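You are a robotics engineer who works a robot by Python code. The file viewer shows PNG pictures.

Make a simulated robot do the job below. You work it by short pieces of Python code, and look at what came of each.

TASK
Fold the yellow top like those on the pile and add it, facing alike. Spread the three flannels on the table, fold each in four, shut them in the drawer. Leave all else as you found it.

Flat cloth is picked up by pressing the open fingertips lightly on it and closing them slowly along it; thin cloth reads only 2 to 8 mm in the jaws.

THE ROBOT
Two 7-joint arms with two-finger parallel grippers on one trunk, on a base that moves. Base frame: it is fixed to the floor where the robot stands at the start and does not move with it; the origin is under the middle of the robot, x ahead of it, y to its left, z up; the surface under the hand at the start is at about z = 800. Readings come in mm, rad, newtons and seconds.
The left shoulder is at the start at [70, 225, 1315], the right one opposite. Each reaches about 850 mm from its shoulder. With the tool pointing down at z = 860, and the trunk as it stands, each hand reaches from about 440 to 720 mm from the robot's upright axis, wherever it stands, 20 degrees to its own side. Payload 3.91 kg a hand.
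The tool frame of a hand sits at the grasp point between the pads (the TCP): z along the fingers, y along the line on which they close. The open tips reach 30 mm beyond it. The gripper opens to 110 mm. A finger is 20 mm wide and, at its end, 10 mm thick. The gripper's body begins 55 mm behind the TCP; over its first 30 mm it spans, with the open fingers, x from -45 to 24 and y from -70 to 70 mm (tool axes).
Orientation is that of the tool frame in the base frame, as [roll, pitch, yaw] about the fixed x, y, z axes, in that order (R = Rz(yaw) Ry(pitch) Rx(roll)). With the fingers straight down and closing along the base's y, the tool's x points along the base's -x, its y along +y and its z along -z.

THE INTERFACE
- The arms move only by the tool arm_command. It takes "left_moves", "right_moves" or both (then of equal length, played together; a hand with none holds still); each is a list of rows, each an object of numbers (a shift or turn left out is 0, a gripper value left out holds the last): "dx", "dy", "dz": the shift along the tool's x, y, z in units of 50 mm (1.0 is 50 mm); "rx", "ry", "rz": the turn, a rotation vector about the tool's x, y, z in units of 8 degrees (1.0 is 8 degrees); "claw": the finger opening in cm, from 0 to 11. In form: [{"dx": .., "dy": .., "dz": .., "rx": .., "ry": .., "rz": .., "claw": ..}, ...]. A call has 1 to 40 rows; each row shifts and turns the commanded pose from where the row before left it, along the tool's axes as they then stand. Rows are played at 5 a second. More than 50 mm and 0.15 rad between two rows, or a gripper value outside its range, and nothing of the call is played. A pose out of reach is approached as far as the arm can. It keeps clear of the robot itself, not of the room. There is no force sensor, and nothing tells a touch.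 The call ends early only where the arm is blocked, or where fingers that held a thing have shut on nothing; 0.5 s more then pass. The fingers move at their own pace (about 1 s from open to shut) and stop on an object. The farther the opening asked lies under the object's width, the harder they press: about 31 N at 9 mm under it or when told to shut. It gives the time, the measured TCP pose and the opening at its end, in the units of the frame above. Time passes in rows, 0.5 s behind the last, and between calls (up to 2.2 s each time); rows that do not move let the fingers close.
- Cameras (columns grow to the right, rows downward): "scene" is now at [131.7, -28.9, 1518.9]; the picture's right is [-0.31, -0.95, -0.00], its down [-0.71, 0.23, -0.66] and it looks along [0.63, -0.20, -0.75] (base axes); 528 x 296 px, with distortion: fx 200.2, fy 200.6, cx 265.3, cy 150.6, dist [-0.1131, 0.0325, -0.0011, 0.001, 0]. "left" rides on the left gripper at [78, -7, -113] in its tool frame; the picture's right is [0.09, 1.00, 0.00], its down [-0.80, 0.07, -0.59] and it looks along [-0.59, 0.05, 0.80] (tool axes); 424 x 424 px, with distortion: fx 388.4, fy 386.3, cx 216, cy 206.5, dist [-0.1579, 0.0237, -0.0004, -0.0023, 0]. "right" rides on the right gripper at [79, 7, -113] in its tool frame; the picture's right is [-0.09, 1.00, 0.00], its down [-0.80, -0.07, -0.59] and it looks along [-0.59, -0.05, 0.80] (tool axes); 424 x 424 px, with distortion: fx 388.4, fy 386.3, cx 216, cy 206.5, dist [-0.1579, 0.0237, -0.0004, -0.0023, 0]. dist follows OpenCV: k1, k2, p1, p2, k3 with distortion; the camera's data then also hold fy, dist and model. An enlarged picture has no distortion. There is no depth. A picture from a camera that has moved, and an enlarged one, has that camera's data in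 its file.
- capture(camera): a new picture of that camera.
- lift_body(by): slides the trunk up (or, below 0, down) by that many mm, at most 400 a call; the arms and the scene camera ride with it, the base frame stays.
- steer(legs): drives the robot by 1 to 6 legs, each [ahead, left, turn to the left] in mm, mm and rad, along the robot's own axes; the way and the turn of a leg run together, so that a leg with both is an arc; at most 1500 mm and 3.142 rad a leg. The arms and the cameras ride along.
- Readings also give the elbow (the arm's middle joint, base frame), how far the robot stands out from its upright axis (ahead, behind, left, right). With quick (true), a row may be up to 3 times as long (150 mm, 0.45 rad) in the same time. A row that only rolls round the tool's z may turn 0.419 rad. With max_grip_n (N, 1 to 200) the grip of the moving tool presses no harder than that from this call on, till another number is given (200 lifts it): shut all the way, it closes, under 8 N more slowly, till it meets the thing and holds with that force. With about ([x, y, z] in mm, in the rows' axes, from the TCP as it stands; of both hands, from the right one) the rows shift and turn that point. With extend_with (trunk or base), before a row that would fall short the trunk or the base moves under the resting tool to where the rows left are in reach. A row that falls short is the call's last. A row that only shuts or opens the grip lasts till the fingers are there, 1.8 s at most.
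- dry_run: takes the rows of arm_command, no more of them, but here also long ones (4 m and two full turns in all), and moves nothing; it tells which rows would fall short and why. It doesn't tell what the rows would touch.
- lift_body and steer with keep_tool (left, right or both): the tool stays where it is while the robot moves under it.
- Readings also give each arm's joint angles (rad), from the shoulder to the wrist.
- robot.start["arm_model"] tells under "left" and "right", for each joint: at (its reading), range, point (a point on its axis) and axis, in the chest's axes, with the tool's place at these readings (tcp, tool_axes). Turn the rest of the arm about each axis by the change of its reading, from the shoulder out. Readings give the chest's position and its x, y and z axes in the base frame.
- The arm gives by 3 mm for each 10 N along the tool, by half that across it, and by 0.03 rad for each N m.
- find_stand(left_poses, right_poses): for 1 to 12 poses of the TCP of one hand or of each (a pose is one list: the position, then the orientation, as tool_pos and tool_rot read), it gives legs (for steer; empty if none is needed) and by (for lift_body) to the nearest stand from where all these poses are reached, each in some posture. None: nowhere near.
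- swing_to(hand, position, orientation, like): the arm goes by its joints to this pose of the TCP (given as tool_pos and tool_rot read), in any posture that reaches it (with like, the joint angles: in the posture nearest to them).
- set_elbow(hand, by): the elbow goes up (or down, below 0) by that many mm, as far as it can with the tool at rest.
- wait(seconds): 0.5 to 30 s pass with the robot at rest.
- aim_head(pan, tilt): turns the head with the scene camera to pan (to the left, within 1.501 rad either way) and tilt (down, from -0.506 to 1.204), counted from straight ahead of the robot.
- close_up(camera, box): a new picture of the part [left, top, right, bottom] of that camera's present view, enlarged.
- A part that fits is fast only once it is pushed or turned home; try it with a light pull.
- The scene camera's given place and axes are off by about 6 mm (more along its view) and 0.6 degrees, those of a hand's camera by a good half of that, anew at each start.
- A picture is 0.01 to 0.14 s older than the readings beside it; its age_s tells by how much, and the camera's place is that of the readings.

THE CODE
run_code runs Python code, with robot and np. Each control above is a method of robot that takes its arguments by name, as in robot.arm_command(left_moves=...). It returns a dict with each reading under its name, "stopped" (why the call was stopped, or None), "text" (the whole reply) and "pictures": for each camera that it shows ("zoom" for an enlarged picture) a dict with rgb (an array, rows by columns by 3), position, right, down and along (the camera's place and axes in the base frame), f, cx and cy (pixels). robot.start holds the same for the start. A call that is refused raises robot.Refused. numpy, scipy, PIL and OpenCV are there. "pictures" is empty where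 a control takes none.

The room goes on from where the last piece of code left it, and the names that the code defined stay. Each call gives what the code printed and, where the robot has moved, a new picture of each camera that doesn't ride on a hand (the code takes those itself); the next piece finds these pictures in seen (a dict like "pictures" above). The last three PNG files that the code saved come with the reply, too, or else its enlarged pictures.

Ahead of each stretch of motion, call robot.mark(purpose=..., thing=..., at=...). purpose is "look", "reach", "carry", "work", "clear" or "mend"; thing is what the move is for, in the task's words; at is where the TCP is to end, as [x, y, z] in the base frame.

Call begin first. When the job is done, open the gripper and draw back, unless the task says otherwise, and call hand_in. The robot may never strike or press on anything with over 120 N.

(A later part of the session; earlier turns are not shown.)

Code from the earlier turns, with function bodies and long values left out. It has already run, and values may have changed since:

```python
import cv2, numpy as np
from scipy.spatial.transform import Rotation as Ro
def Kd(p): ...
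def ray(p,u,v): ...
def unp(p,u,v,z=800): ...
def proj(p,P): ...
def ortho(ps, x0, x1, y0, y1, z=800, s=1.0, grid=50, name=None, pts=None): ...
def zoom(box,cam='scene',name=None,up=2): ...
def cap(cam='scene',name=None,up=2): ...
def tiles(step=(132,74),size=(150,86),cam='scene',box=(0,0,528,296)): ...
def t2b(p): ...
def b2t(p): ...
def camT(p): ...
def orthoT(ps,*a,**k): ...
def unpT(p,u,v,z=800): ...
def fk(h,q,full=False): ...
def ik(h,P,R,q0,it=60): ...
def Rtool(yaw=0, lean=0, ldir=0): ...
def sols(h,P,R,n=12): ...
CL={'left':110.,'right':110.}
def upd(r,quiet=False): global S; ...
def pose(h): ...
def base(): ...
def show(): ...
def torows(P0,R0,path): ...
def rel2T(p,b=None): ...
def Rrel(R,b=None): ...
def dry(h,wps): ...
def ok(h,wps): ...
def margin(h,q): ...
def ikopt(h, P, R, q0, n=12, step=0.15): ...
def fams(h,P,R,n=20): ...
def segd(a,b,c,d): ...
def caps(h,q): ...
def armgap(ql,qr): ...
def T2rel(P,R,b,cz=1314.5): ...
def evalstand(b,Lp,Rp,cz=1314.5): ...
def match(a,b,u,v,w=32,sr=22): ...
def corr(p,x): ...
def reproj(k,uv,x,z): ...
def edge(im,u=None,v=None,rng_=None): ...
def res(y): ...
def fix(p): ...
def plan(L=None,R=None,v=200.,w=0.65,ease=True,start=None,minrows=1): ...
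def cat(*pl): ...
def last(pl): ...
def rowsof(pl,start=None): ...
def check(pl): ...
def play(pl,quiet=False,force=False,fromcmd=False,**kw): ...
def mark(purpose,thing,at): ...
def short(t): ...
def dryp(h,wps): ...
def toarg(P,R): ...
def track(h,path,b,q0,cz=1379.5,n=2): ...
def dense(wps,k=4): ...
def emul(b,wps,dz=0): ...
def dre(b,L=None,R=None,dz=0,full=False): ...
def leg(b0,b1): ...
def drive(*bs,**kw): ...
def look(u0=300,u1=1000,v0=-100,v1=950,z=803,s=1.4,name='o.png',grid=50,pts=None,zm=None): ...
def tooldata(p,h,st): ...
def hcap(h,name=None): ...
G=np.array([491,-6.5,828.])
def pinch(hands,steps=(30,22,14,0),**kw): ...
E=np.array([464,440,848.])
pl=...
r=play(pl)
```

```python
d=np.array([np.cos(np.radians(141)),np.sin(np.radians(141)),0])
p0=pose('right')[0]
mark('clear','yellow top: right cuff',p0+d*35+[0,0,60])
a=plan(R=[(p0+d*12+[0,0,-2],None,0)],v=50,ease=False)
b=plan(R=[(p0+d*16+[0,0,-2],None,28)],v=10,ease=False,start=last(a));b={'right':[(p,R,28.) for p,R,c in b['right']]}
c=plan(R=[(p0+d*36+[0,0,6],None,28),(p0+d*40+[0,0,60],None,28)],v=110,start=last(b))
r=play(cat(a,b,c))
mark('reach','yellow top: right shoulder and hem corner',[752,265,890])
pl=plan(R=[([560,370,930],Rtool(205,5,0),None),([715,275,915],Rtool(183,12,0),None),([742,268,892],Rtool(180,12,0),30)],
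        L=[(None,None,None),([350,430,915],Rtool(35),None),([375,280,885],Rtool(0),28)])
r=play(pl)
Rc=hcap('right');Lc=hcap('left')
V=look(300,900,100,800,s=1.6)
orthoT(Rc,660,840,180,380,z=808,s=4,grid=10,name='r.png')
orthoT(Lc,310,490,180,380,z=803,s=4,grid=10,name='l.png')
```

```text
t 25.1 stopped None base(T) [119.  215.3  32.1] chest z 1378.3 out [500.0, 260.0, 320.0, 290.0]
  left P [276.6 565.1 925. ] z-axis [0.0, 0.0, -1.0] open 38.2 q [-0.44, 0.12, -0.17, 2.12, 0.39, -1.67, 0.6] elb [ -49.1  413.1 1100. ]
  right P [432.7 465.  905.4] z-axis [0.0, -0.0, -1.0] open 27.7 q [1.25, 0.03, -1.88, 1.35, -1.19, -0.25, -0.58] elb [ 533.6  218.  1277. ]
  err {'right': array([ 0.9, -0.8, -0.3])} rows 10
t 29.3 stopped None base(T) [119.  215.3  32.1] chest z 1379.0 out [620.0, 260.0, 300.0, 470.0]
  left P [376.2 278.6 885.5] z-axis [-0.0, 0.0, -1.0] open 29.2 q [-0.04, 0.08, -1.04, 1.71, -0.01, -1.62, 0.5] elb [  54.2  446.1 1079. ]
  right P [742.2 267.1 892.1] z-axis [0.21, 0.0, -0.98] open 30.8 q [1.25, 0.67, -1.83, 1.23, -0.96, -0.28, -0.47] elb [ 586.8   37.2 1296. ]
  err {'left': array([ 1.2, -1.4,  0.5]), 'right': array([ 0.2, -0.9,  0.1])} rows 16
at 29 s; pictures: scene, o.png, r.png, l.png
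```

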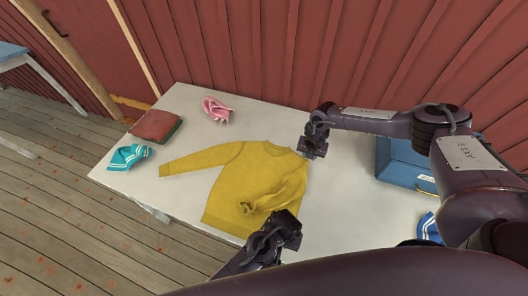

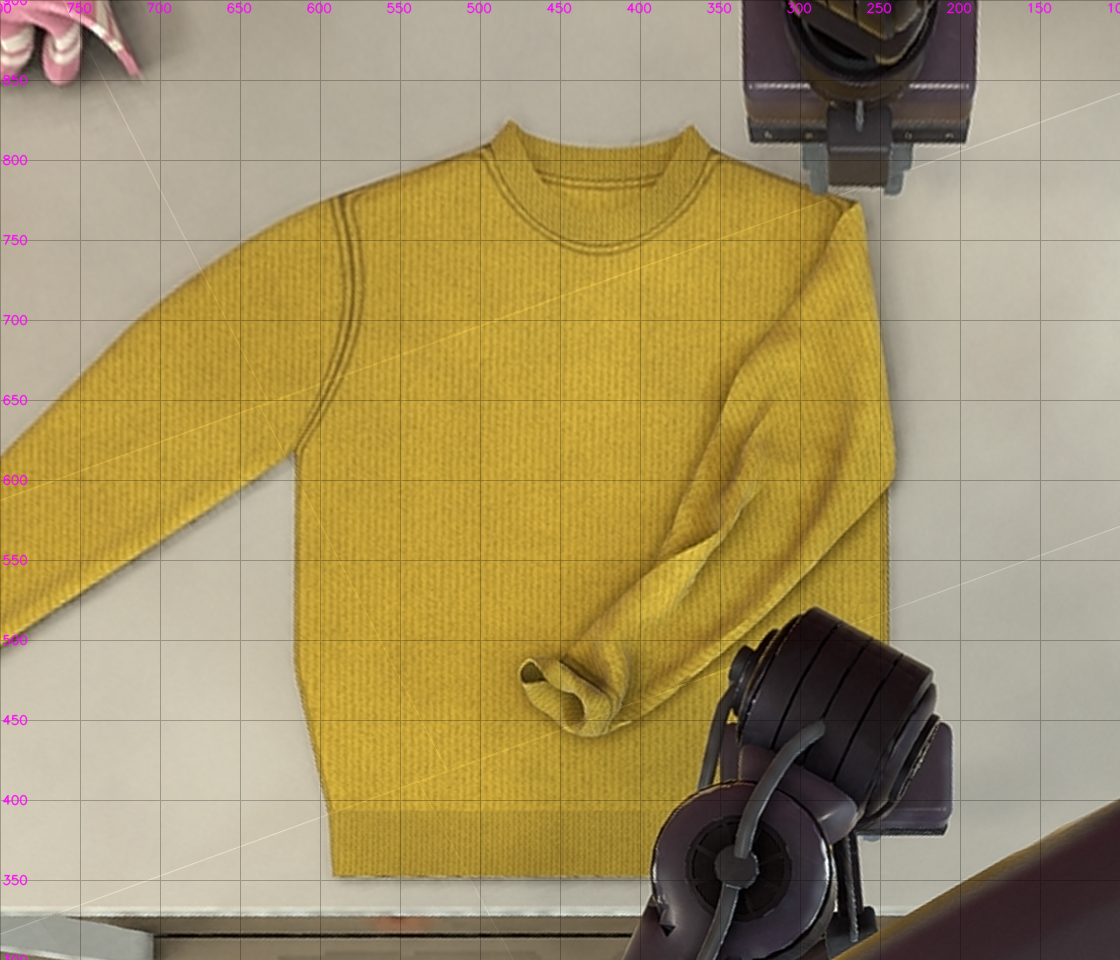

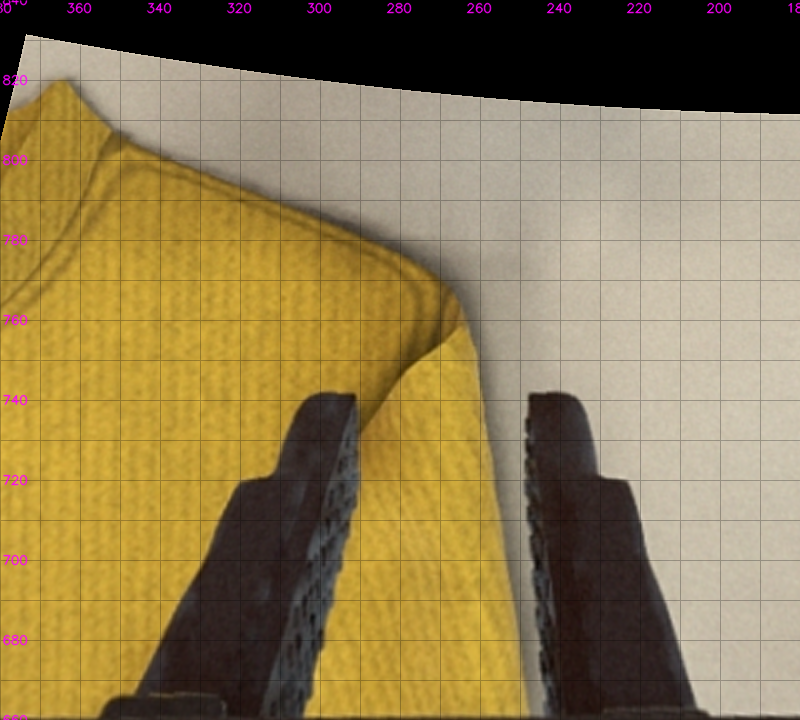

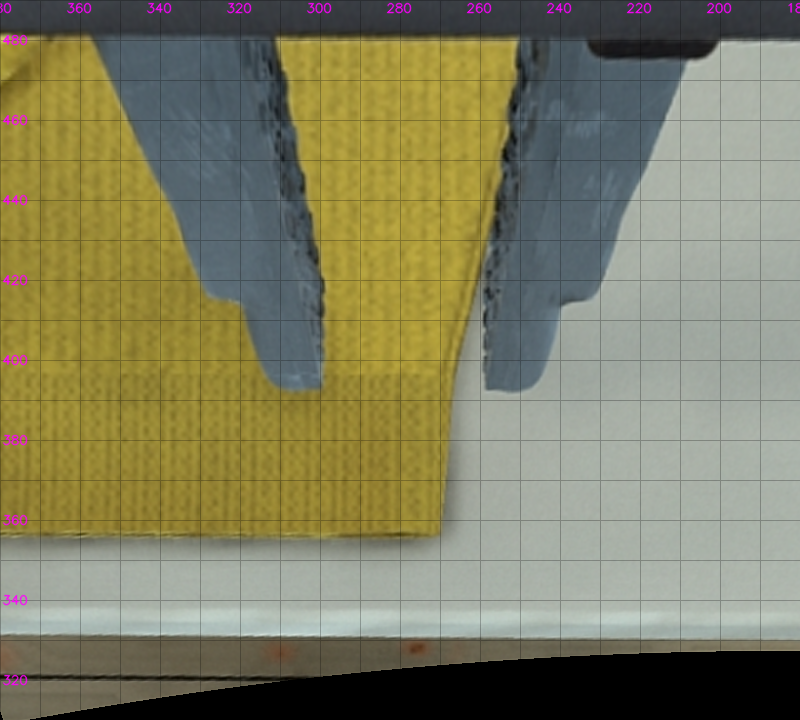

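```python
zoom([225,150,320,225],name='z1.png',up=2)
def tipw(t,R,c=None): return (np.array(t,float)-30*R[:,2],R,c)
def Rl(yaw,fw=0,side=0,fdir=0,sdir=-90):
    # lean 'fw' toward fdir, then 'side' toward sdir
    ax=np.array([np.sin(np.radians(sdir)),-np.cos(np.radians(sdir)),0])
    return Ro.from_rotvec(ax*np.radians(side)).as_matrix()@Rtool(yaw,fw,fdir)
for fw in(0,8,12):
  for sr,sl in((20,40),(30,45),(40,45),(50,50)):
    Rw=[tipw([735,266,800],Rl(180,fw)),tipw([735,300,850],Rl(180,fw,sr*.3)),tipw([735,345,868],Rl(180,fw,sr*.65)),tipw([735,366,818],Rl(180,fw,sr)),tipw([735,410,825],Rl(180,fw,sr))]
    Lw=[tipw([383,276,800],Rl(0)),tipw([383,305,845],Rl(0,0,sl*.3)),tipw([383,350,862],Rl(0,0,sl*.65)),tipw([383,374,812],Rl(0,0,sl)),tipw([383,415,820],Rl(0,0,sl))]
    pl=plan(L=Lw,R=Rw);print(fw,sr,sl,len(pl['left']),check(pl)[:330])
```

```text
0 20 40 10 left hand would fall short: row 5, 6, 7, 8 (row 5: the arm would meet the robot's body; short by 17.0 mm and 0.07 rad; another posture of the arm reaches the last pose; with extend_with the robot looks for a place from which the rows are in reach)
right hand would fall short: row 8, 9, 10 (row 8: the arm is stretched; short by 1
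0 30 45 11 right hand would fall short: row 8, 9, 10, 11 (row 8: the arm is stretched; short by 19.0 mm and 0.052 rad; the last pose is in reach with the trunk moved by -200.0 mm; with extend_with the robot looks for a place from which the rows are in reach)
0 40 45 11 right hand would fall short: row 7, 8, 9, 10, 11 (row 7: the arm is stretched; short by 5.0 mm and 0.035 rad; the last pose is in reach with the trunk moved by -300.0 mm; with extend_with the robot looks for a place from which the rows are in reach)
0 50 50 11 right hand would fall short: row 7, 8, 9, 10, 11 (row 7: the arm is stretched; short by 16.0 mm and 0.122 rad; no clear posture reaches the last pose from here; it does with the base 212.0 mm ahead and 212.0 to the left; with extend_with the robot looks for a place from which the rows are in reach)
8 20 40 10 right hand would fall short: row 9, 10 (row 9: the arm is stretched; short by 23.0 mm and 0.0 rad; the last pose is in reach with the trunk moved by -50.0 mm; with extend_with the robot looks for a place from which the rows are in reach)
8 30 45 11 right hand would fall short: row 9, 10, 11 (row 9: the arm is stretched; short by 23.0 mm and 0.07 rad; the last pose is in reach with the trunk moved by -150.0 mm; with extend_with the robot looks for a place from which the rows are in reach)
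8 40 45 11 right hand would fall short: row 8, 9, 10, 11 (row 8: joint 4 at its end (1 is at the shoulder); short by 23.0 mm and 0.07 rad; the last pose is in reach with the trunk moved by -200.0 mm; with extend_with the robot looks for a place from which the rows are in reach)
8 50 50 11 right hand would fall short: row 7, 8, 9, 10, 11 (row 7: the arm is stretched; short by 5.0 mm and 0.035 rad; the last pose is in reach with the trunk moved by -350.0 mm; with extend_with the robot looks for a place from which the rows are in reach)
12 20 40 10 left hand would fall short: row 5, 6, 7, 8 (row 5: the arm would meet the robot's body; short by 17.0 mm and 0.07 rad; another posture of the arm reaches the last pose; with extend_with the robot looks for a place from which the rows are in reach)
right hand would fall short: row 9, 10 (row 9: the arm is stretched; short by 7.0 
12 30 45 11 right hand would fall short: row 9, 10, 11 (row 9: the arm is stretched; short by 17.0 mm and 0.052 rad; the last pose is in reach with the trunk moved by -100.0 mm; with extend_with the robot looks for a place from which the rows are in reach)
12 40 45 11 right hand would fall short: row 8, 9, 10, 11 (row 8: the arm is stretched; short by 15.0 mm and 0.052 rad; the last pose is in reach with the trunk moved by -200.0 mm; with extend_with the robot looks for a place from which the rows are in reach)
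12 50 50 11 right hand would fall short: row 8, 9, 10, 11 (row 8: the arm is stretched; short by 33.0 mm and 0.122 rad; the last pose is in reach with the trunk moved by -300.0 mm; with extend_with the robot looks for a place from which the rows are in reach)
at 29 s; pictures: scene, z1.png
```

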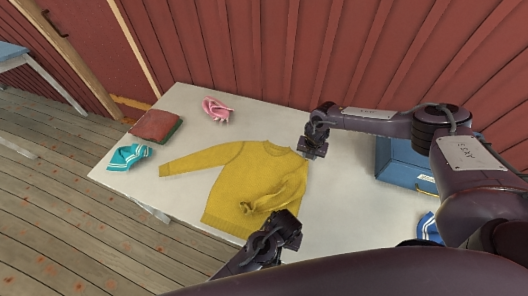

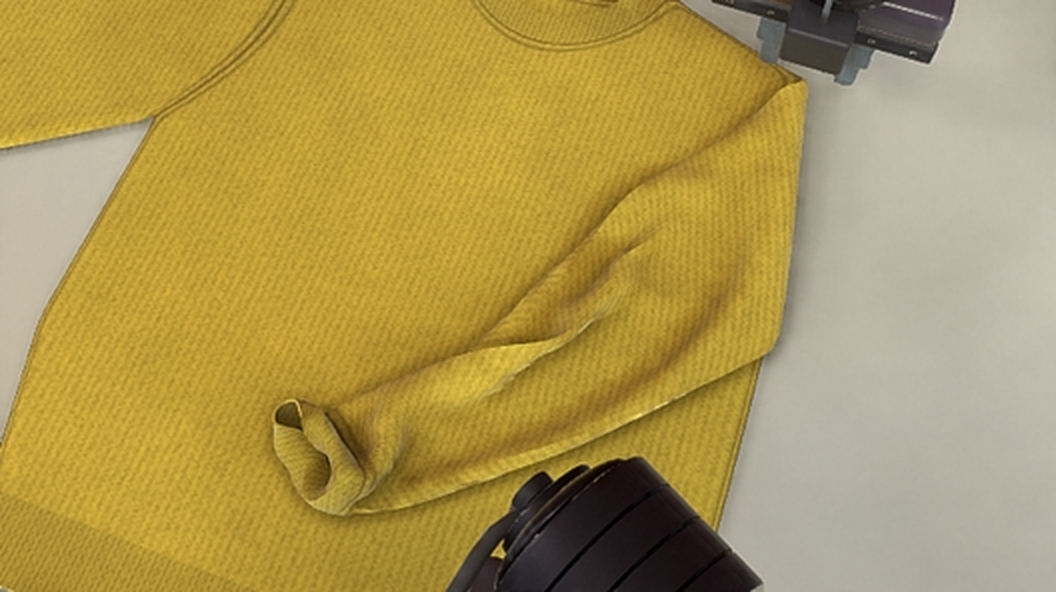

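```python
def foldR():
    Rw=[tipw([737,292,845],Rl(180,13,8)),tipw([737,340,868],Rl(180,20,18)),tipw([737,366,840],Rl(180,24,27)),tipw([737,368,818],Rl(180,25,30))]
    Lw=[tipw([382,298,840],Rl(0,0,14)),tipw([382,345,860],Rl(0,0,30)),tipw([382,372,835],Rl(0,0,42)),tipw([382,375,812],Rl(0,0,45))]
    return Lw,Rw
gR=tipw([737,268,800.5],Rl(180,10),26);gL=tipw([381,277,799.5],Rl(0),24)
up=lambda w,h:(w[0]+[0,0,h],w[1],w[2])
a=plan(L=[up(gL,20)],R=[up(gR,25)],v=120);b=plan(L=[gL],R=[gR],v=45,start=last(a))
Lw,Rw=foldR();c=plan(L=Lw+[tipw([382,415,820],Rl(0,0,45))],R=Rw+[tipw([737,405,828],Rl(180,25,30))],start=last(b))
t=check(cat(a,b,c));print(t)
if 'every row' in t:
    r=play(cat(plan(L=[up(gL,16)],R=[up(gR,20)],v=110,ease=False),plan(L=[gL],R=[gR],v=40,ease=False,start={'left':up(gL,16),'right':up(gR,20)})))
    Rc=hcap('right','r.png');Lc=hcap('left','l.png')
```

```text
right hand would fall short: row 17, 18 (row 17: the arm is stretched; short by 14.0 mm and 0.0 rad; the last pose is in reach with the trunk moved by -150.0 mm; with extend_with the robot looks for a place from which the rows are in reach)
at 29 s; pictures: scene
```

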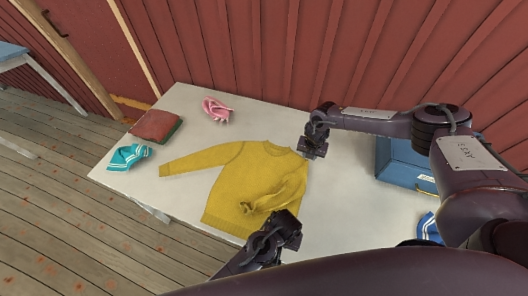

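```python
c=plan(L=Lw+[tipw([382,415,820],Rl(0,0,45))],R=Rw+[tipw([737,405,828],Rl(180,25,12))],start=last(b))
t=check(cat(a,b,c));print(t)
if 'every row' in t:
    r=play(cat(plan(L=[up(gL,16)],R=[up(gR,20)],v=110,ease=False),plan(L=[gL],R=[gR],v=40,ease=False,start={'left':up(gL,16),'right':up(gR,20)})))
    Rc=hcap('right','r.png');Lc=hcap('left','l.png')
```

```text
every row is in reach
t 30.6 stopped None base(T) [119.  215.4  32.1] chest z 1379.0 out [620.0, 260.0, 290.0, 440.0]
  left P [381.  276.9 832.3] z-axis [0.0, -0.0, -1.0] open 24.2 q [-0.03, 0.06, -1.04, 1.53, -0.01, -1.46, 0.49] elb [  63.1  443.  1078. ]
  right P [731.9 268.7 834.1] z-axis [0.17, 0.01, -0.98] open 25.7 q [1.15, 0.57, -1.88, 1.04, -0.85, -0.2, -0.51] elb [ 578.    62.9 1267. ]
  err {'left': array([ 0. , -0.1,  2.8]), 'right': array([0.1, 0.7, 4.1])} rows 5
at 31 s; pictures: scene, r.png, l.png
```

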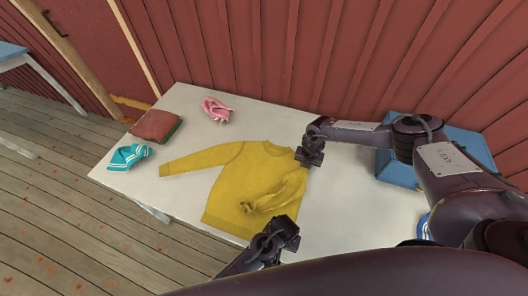

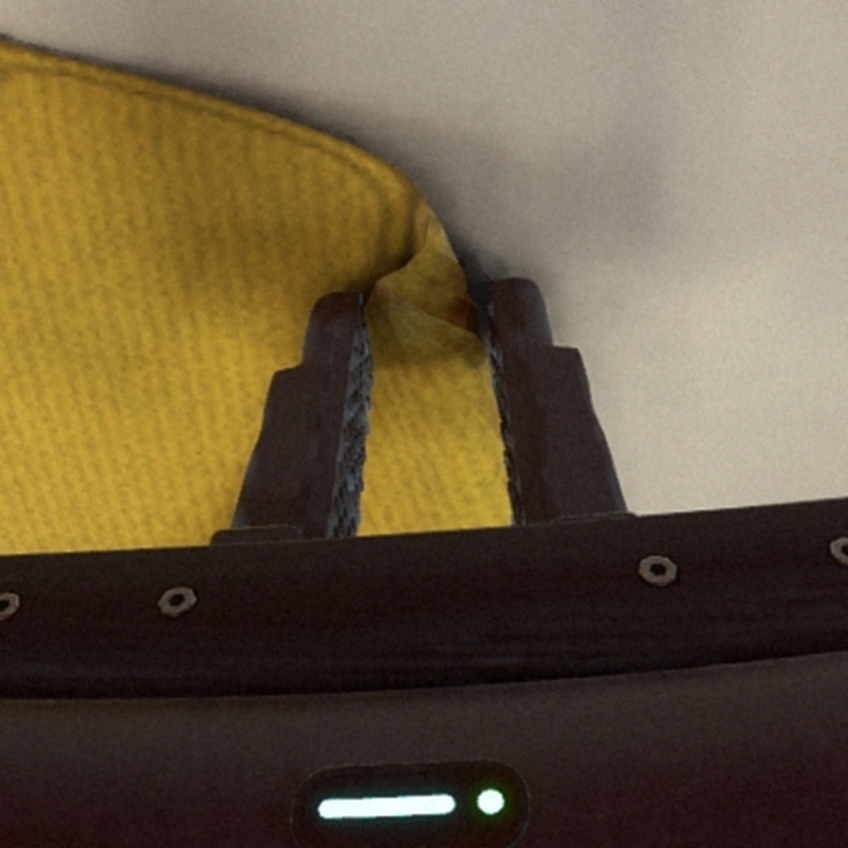

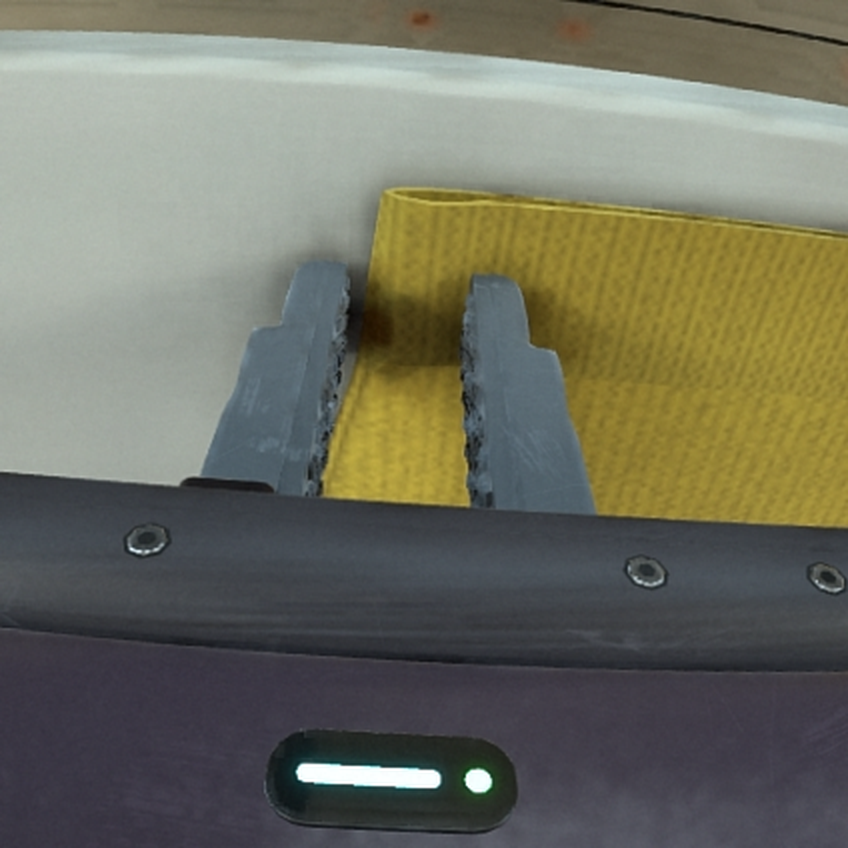

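```python
def scoop(sh,steps=(16,0),n0=2):
    """close along the cloth; sh: hand -> total shift (table frame, mm) during the closing"""
    kw={}
    for h,d in sh.items():
        dl=pose(h)[1].T@np.array(d,float)/50/len(steps)
        kw[h+'_moves']=[dict(dx=float(dl[0]),dy=float(dl[1]),dz=float(dl[2]),claw=c/10) for c in steps]+[{'dx':0.0}]*n0
    r=robot.arm_command(**kw);upd(r,True)
    if r['stopped']:
        print(r['stopped'])
        r=robot.arm_command(**{h+'_moves':[{'dz':0.03,'claw':0},{'dz':0.0},{'dz':0.0}] for h in sh});upd(r,True)
    for h in sh: CL[h]=0.
    show();return r
r=scoop({'left':[0,8,0],'right':[0,8,0]})
Rc=hcap('right','r.png');Lc=hcap('left','l.png')
```

```text
t 31.5 stopped None base(T) [119.  215.4  32.2] chest z 1378.6 out [620.0, 260.0, 300.0, 440.0]
  left P [381.6 284.6 832.4] z-axis [0.01, -0.0, -1.0] open 2.3 q [-0.03, 0.06, -1.02, 1.55, -0.02, -1.46, 0.48] elb [  60.7  444.5 1078. ]
  right P [731.8 279.4 834.2] z-axis [0.18, 0.01, -0.98] open 5.9 q [1.15, 0.54, -1.87, 1.02, -0.85, -0.21, -0.5] elb [ 577.3   70.9 1264. ]
at 32 s; pictures: scene, r.png, l.png
```

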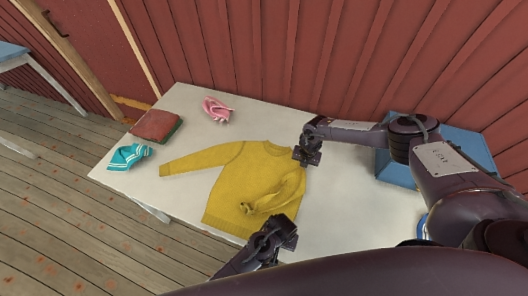

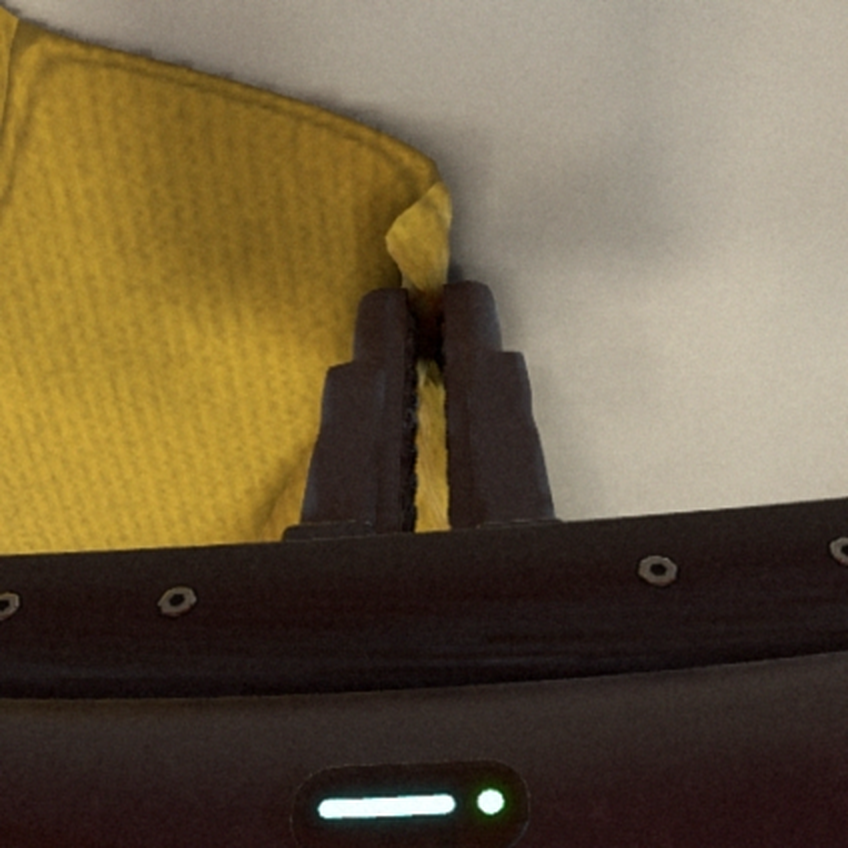

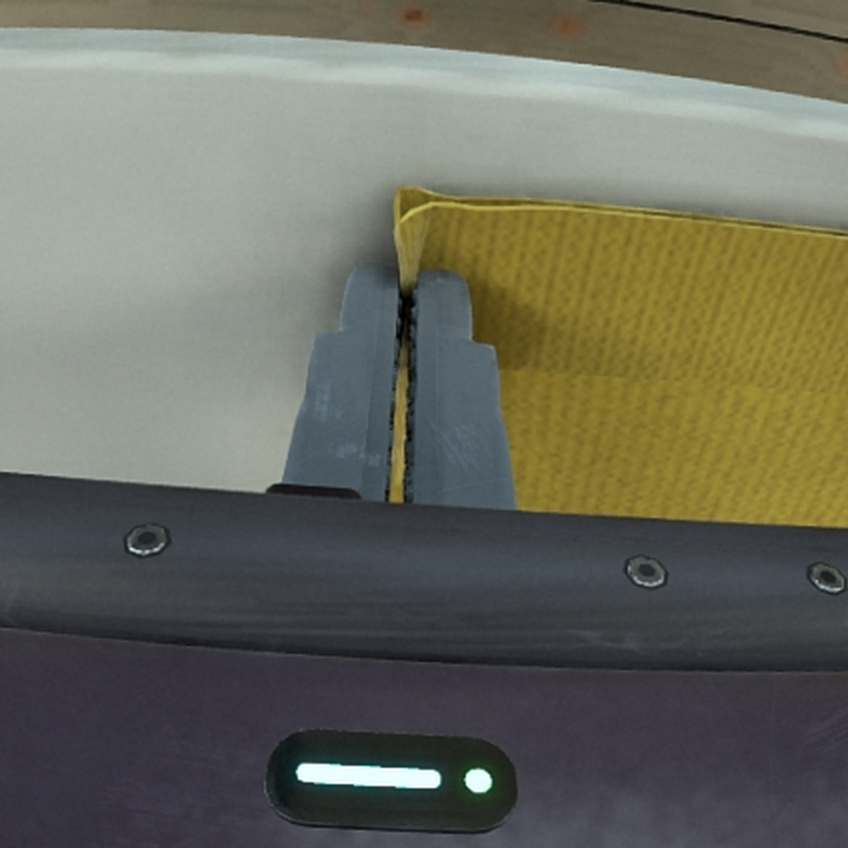

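```python
Rw=[tipw([738,298,842],Rl(180,13,8)),tipw([739,345,868],Rl(180,20,18)),tipw([739,368,845],Rl(180,24,27)),tipw([738,369,822],Rl(180,25,30))]
Lw=[tipw([380,302,838],Rl(0,0,14)),tipw([379,350,860],Rl(0,0,30)),tipw([379,374,838],Rl(0,0,42)),tipw([380,376,816],Rl(0,0,45))]
mark('work','yellow top: fold right side in',Rw[-1][0])
r=play(plan(L=Lw,R=Rw,v=90,w=0.45))
Rc=hcap('right','r.png');Lc=hcap('left','l.png')
V=look(300,900,150,700,s=1.6)
```

```text
t 37.4 stopped None base(T) [119.  215.3  32.1] chest z 1379.9 out [680.0, 260.0, 430.0, 290.0]
  left P [379.  397.6 834.6] z-axis [-0.0, -0.71, -0.7] open 2.3 q [0.56, 0.49, -1.22, 1.28, -1.11, 0.06, 1.47] elb [ 124.6  628.6 1153. ]
  right P [725.8 382.9 839.7] z-axis [0.42, -0.46, -0.78] open 3.5 q [0.9, -0.19, -1.0, 0.12, -0.18, -1.21, -1.84] elb [ 459.9  245.8 1207. ]
  err {'left': array([-1. ,  0.4, -2.6]), 'right': array([ 0.5,  0.3, -5.8])} rows 12
at 40 s; pictures: scene, r.png, l.png, o.png
```

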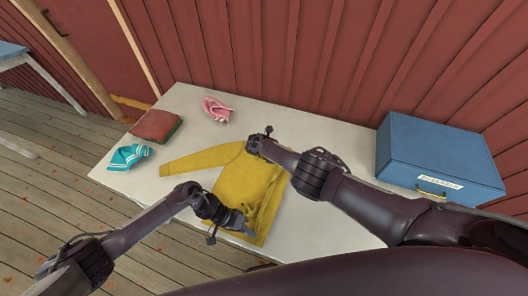

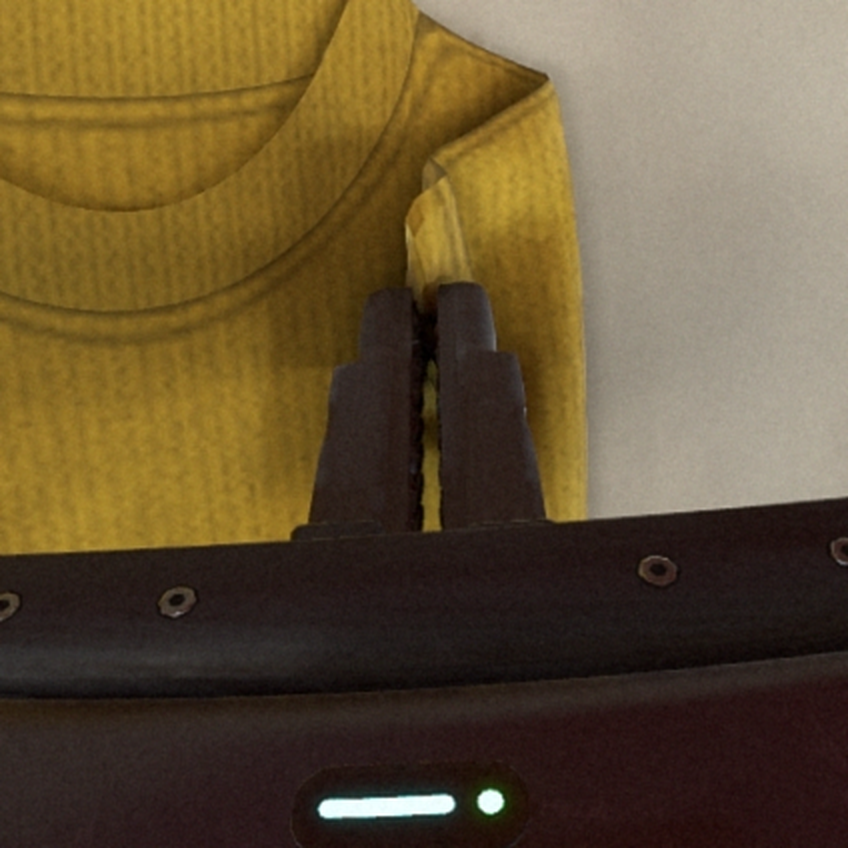

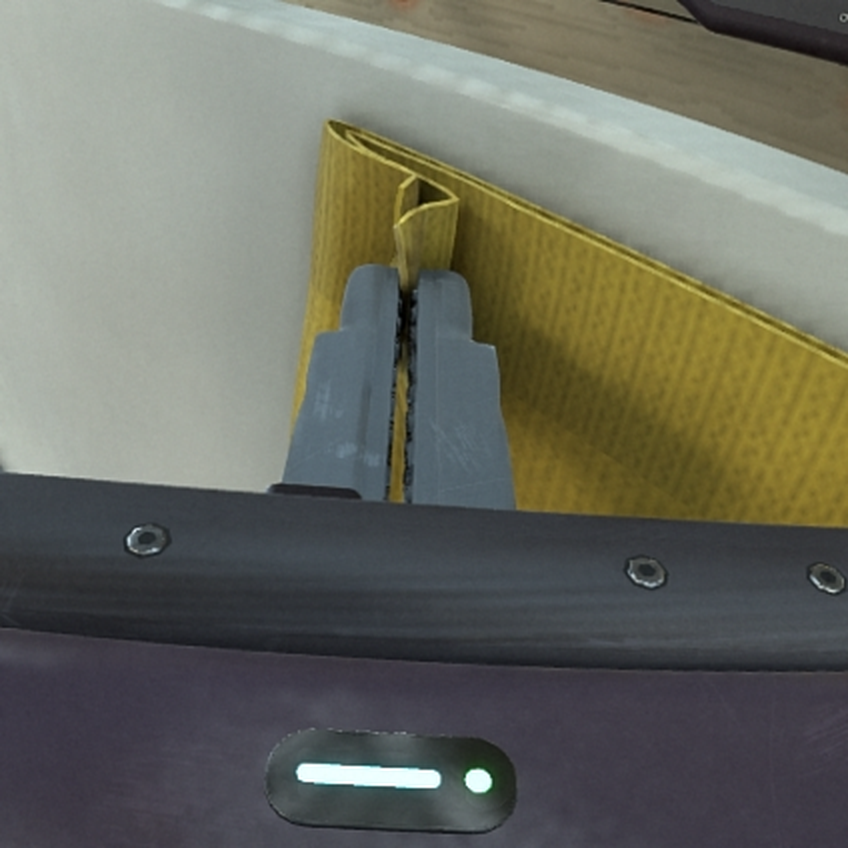

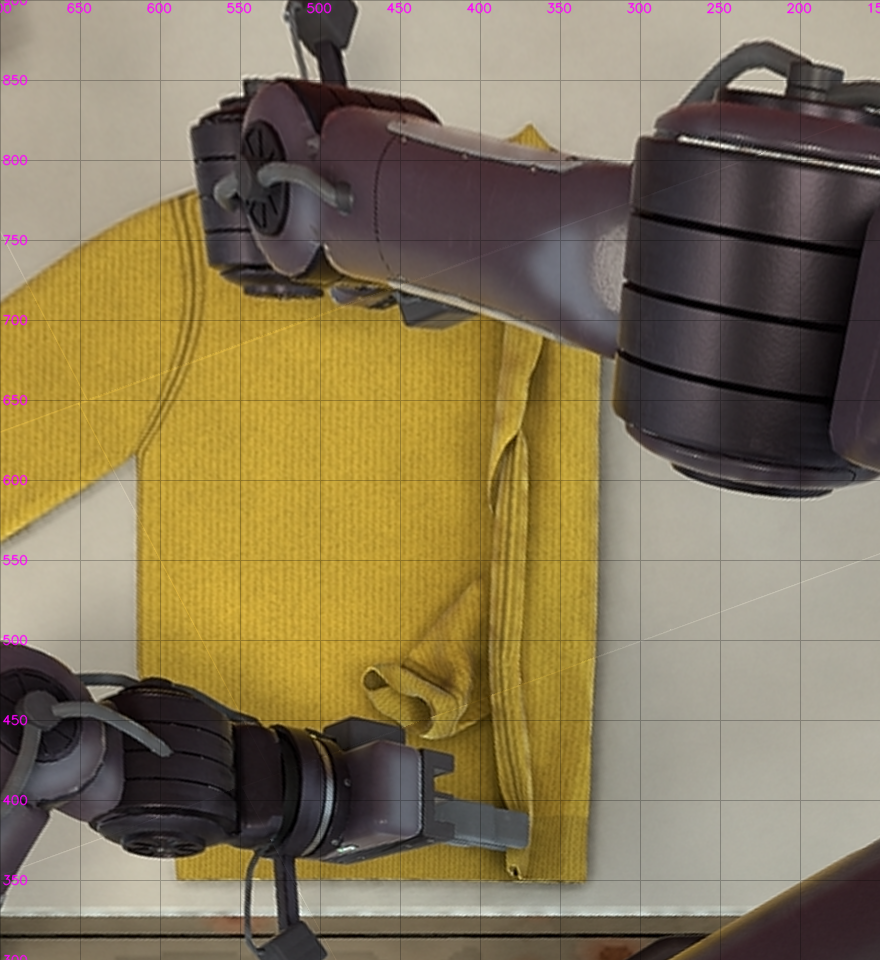

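```python
Lw=[tipw([380,380,818],Rl(0,0,38),20),tipw([380,392,816],Rl(0,0,22),20),tipw([381,418,813],Rl(0,0,12),20),tipw([385,430,870],Rl(0,0,10),20)]
Rw=[tipw([738,372,821],Rl(180,25,25),20),tipw([738,384,820],Rl(180,25,14),20),tipw([737,408,820],Rl(180,25,5),20),tipw([725,400,885],Rl(180,22,0),20)]
a=plan(L=Lw[:1],R=Rw[:1],v=20,w=0.3,ease=False);a={h:[(p,R,20.) for p,R,c in x] for h,x in a.items()}
b=plan(L=Lw[1:],R=Rw[1:],v=80,w=0.5,start=last(a))
mark('clear','yellow top: right side',Rw[-1][0])
r=play(cat(a,b))
Rc=hcap('right','r.png');Lc=hcap('left','l.png')
V=look(300,900,150,700,s=1.6)
```

```text
t 42.8 stopped None base(T) [119.  215.3  32.1] chest z 1378.7 out [640.0, 260.0, 430.0, 380.0]
  left P [385.6 434.4 899.5] z-axis [0.0, -0.17, -0.98] open 20.3 q [0.82, 0.52, -1.41, 1.71, -1.3, -0.52, 2.03] elb [ 160.7  660.1 1197. ]
  right P [712.9 397.2 913.9] z-axis [0.37, 0.0, -0.93] open 20.7 q [0.62, 0.3, -0.7, 1.17, -0.82, -1.22, -1.22] elb [ 494.1   90.5 1152. ]
  err {'left': array([ 0.6, -0.8, -0. ]), 'right': array([-0.9, -2.8,  1.1])} rows 14
at 43 s; pictures: scene, r.png, l.png, o.png
```

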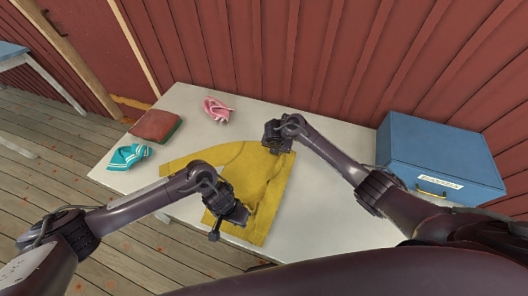

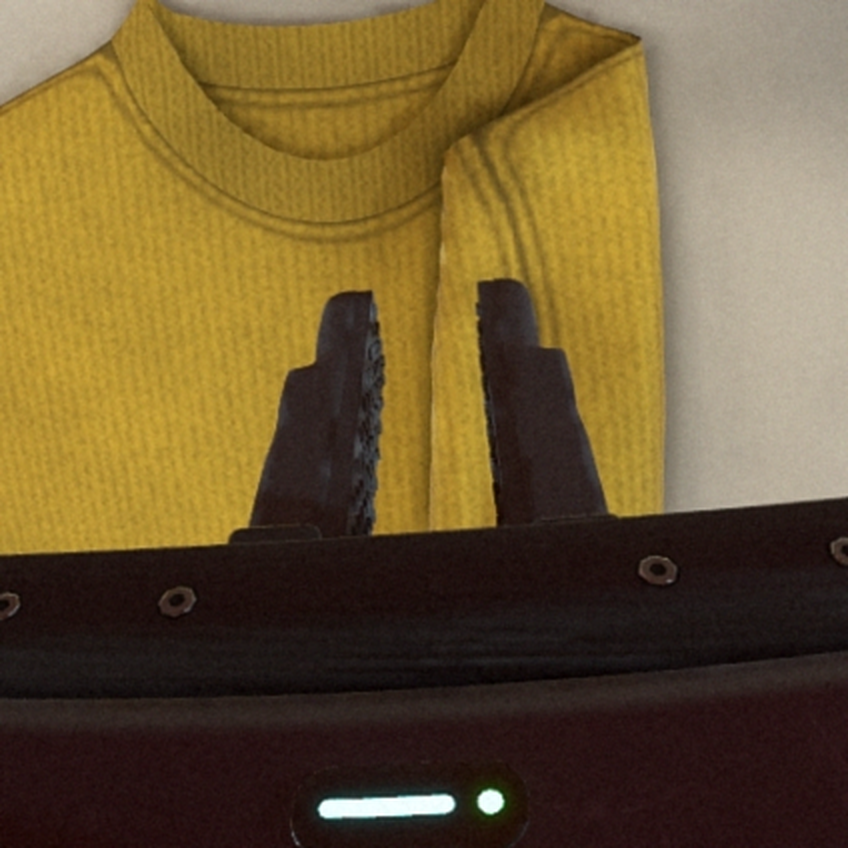

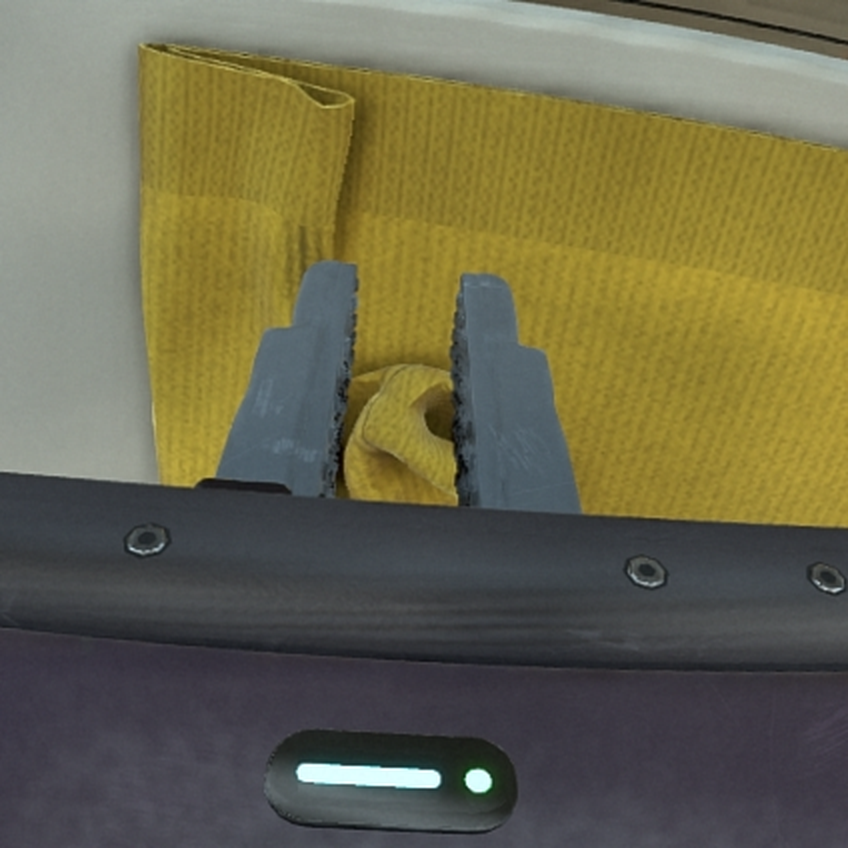

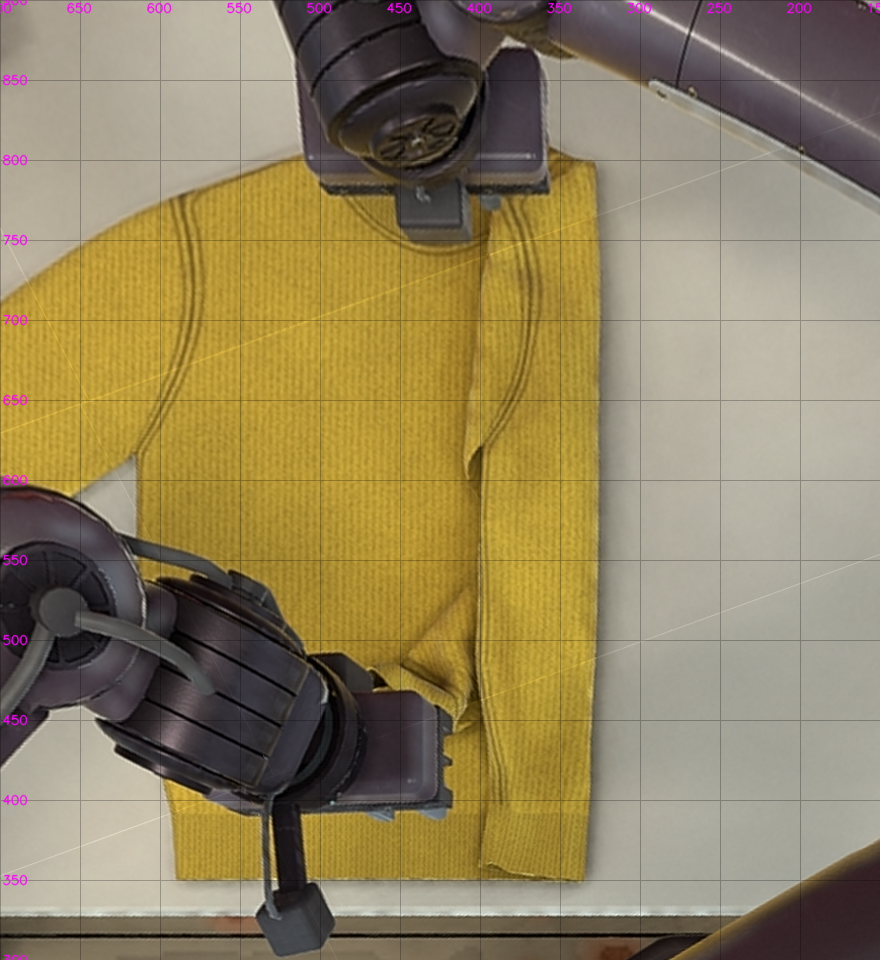

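```python
Lw=[tipw([470,425,872],Rl(-25),14),tipw([497,412,850],Rl(-39),14),tipw([494,412,822],Rl(-39),14),tipw([462,434,816],Rl(-39),14),tipw([418,468,812],Rl(-45),14),tipw([400,500,880],Rl(-60),20)]
pr=pose('right')
Rw=[([660,330,945],Rl(180,15),24),([600,260,960],Rl(180,8),24),([570,215,960],Rl(180,0),24),(None,None,None),(None,None,None),(None,None,None)]
mark('work','yellow top: smooth the cuff',Lw[-2][0])
r=play(plan(L=Lw,R=Rw,v=130))
V=look(300,900,150,950,s=1.6)
```

```text
t 48.9 stopped None base(T) [119.  215.3  32.1] chest z 1379.7 out [470.0, 260.0, 420.0, 540.0]
  left P [400.1 498.5 910.6] z-axis [0.0, 0.0, -1.0] open 20.3 q [1.22, 0.51, -1.84, 1.72, -1.17, -0.37, 1.13] elb [ 207.   686.7 1282. ]
  right P [570.  215.1 960.1] z-axis [-0.0, 0.01, -1.0] open 23.4 q [1.32, 1.0, -1.82, 1.95, -1.18, -0.29, -0.1] elb [ 572.1  -54.1 1331. ]
  err {'left': array([ 0.1, -1.5,  0.6]), 'right': array([-0. ,  0.1,  0.1])} rows 18
at 49 s; pictures: scene, o.png
```

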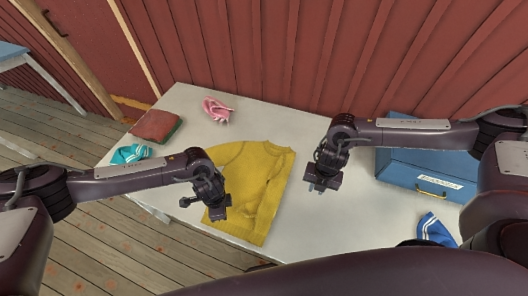

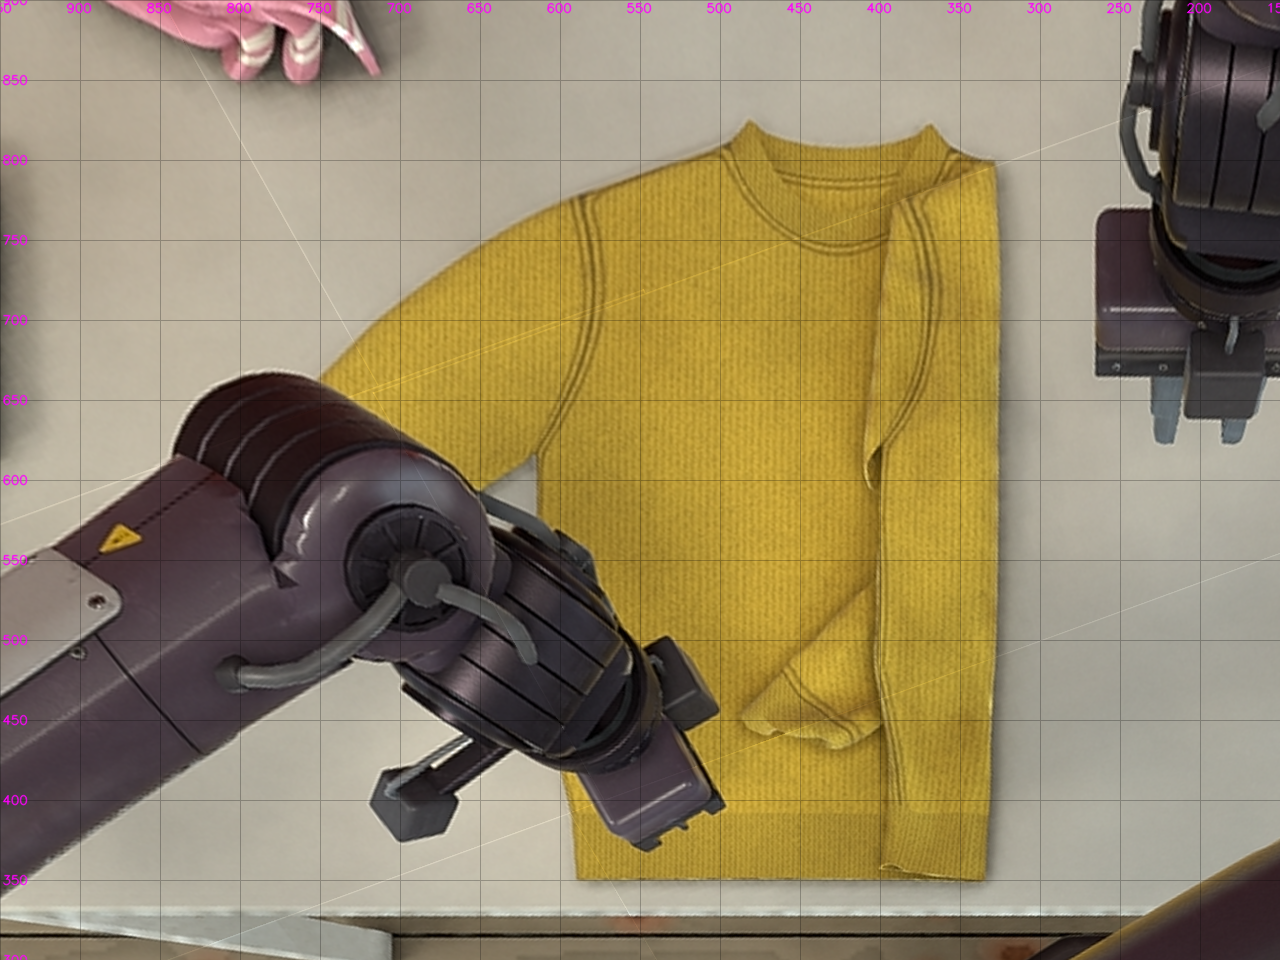

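```python
def mir(w): 
    Mm=np.diag([1.,-1,1]);return (np.array([w[0][0],856-w[0][1],w[0][2]]),Mm@w[1]@Mm)+tuple(w[2:])
for b in([120,640,-32],[110,660,-32],[100,680,-35],[100,620,-25]):
    wps=[mir(w) for w in [([500,150,960],Rtool(110)),([480,-20,900],Rtool(142)),(G,Rtool(142)),([497,32,905],Rtool(150)),([515,228,1030],Rtool(186,10,30)),([474,418,900],Rtool(225)),([455,447,845],Rtool(231)),([430,470,900],Rtool(231)),([720,270,900],Rtool(180,12,0)),tipw([737,268,800.5],Rl(180,10))[:2],tipw([739,345,868],Rl(180,20,18))[:2],tipw([738,369,822],Rl(180,25,30))[:2]]]
    print(b,dre(b,L=wps))
    Lp=[mir(w[:2]) for w in [([620,300,930],Rtool(130)),([720,270,900],Rtool(180,12,0)),tipw([737,268,800.5],Rl(180,10)),tipw([739,345,868],Rl(180,20,18)),tipw([738,369,822],Rl(180,25,30))]]
    for yw in(0,180):
        Rp=[mir(w[:2]) for w in [([380,450,930],Rtool(-90)),tipw([381,280,850],Rl(-yw)),tipw([381,277,800],Rl(yw)),tipw([379,350,860],Rl(yw,0,30)),tipw([380,376,816],Rl(yw,0,45))]]
        print('    near',yw,dre(b,L=Lp,R=Rp))
```

```text
[120, 640, -32] ok (of 26)
    near 0 ok (of 27)
    near 180 ok (of 27)
[110, 660, -32] r26 joint 4 at its end/11.0 (of 26)
    near 0 r25 the arm is stretched/12.0 (of 25)
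    near 180 r25 the arm is stretched/12.0 (of 25)
[100, 680, -35] r26 the arm is stretched/19.0 (of 26)
    near 0 r27 the arm is stretched/20.0 (of 27)
    near 180 r27 the arm is stretched/20.0 (of 27)
[100, 620, -25] r26 the arm is stretched/19.0 (of 26)
    near 0 r24 the arm is stretched/19.0 (of 24)
    near 180 r24 the arm is stretched/19.0 (of 24)
at 49 s; pictures: scene
```

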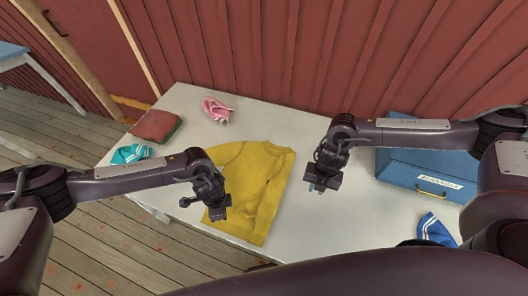

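```python
GL=np.array([490,866,829.])
mark('reach','yellow top: left cuff',GL)
drive([126,632,-33])
upd(robot.aim_head(pan=0.15,tilt=0.95),True)
V=look(300,900,250,1250,s=1.5)
```

```text
t 52.3 stopped None base(T) [128.  615.3 -33. ] chest z 1379.7 out [470.0, 260.0, 420.0, 540.0]
  left P [504.1 481.9 910.6] z-axis [0.01, -0.0, -1.0] open 20.3 q [1.22, 0.51, -1.84, 1.71, -1.17, -0.37, 1.13] elb [ 592.3  736.8 1282. ]
  right P [318.8 207.9 959.8] z-axis [0.0, 0.01, -1.0] open 23.4 q [1.32, 1.0, -1.82, 1.95, -1.18, -0.29, -0.1] elb [  75.9   92.5 1331. ]
  took 3.4 [[3.84, 440.04, -1.14]]
at 54 s; pictures: scene, o.png
```

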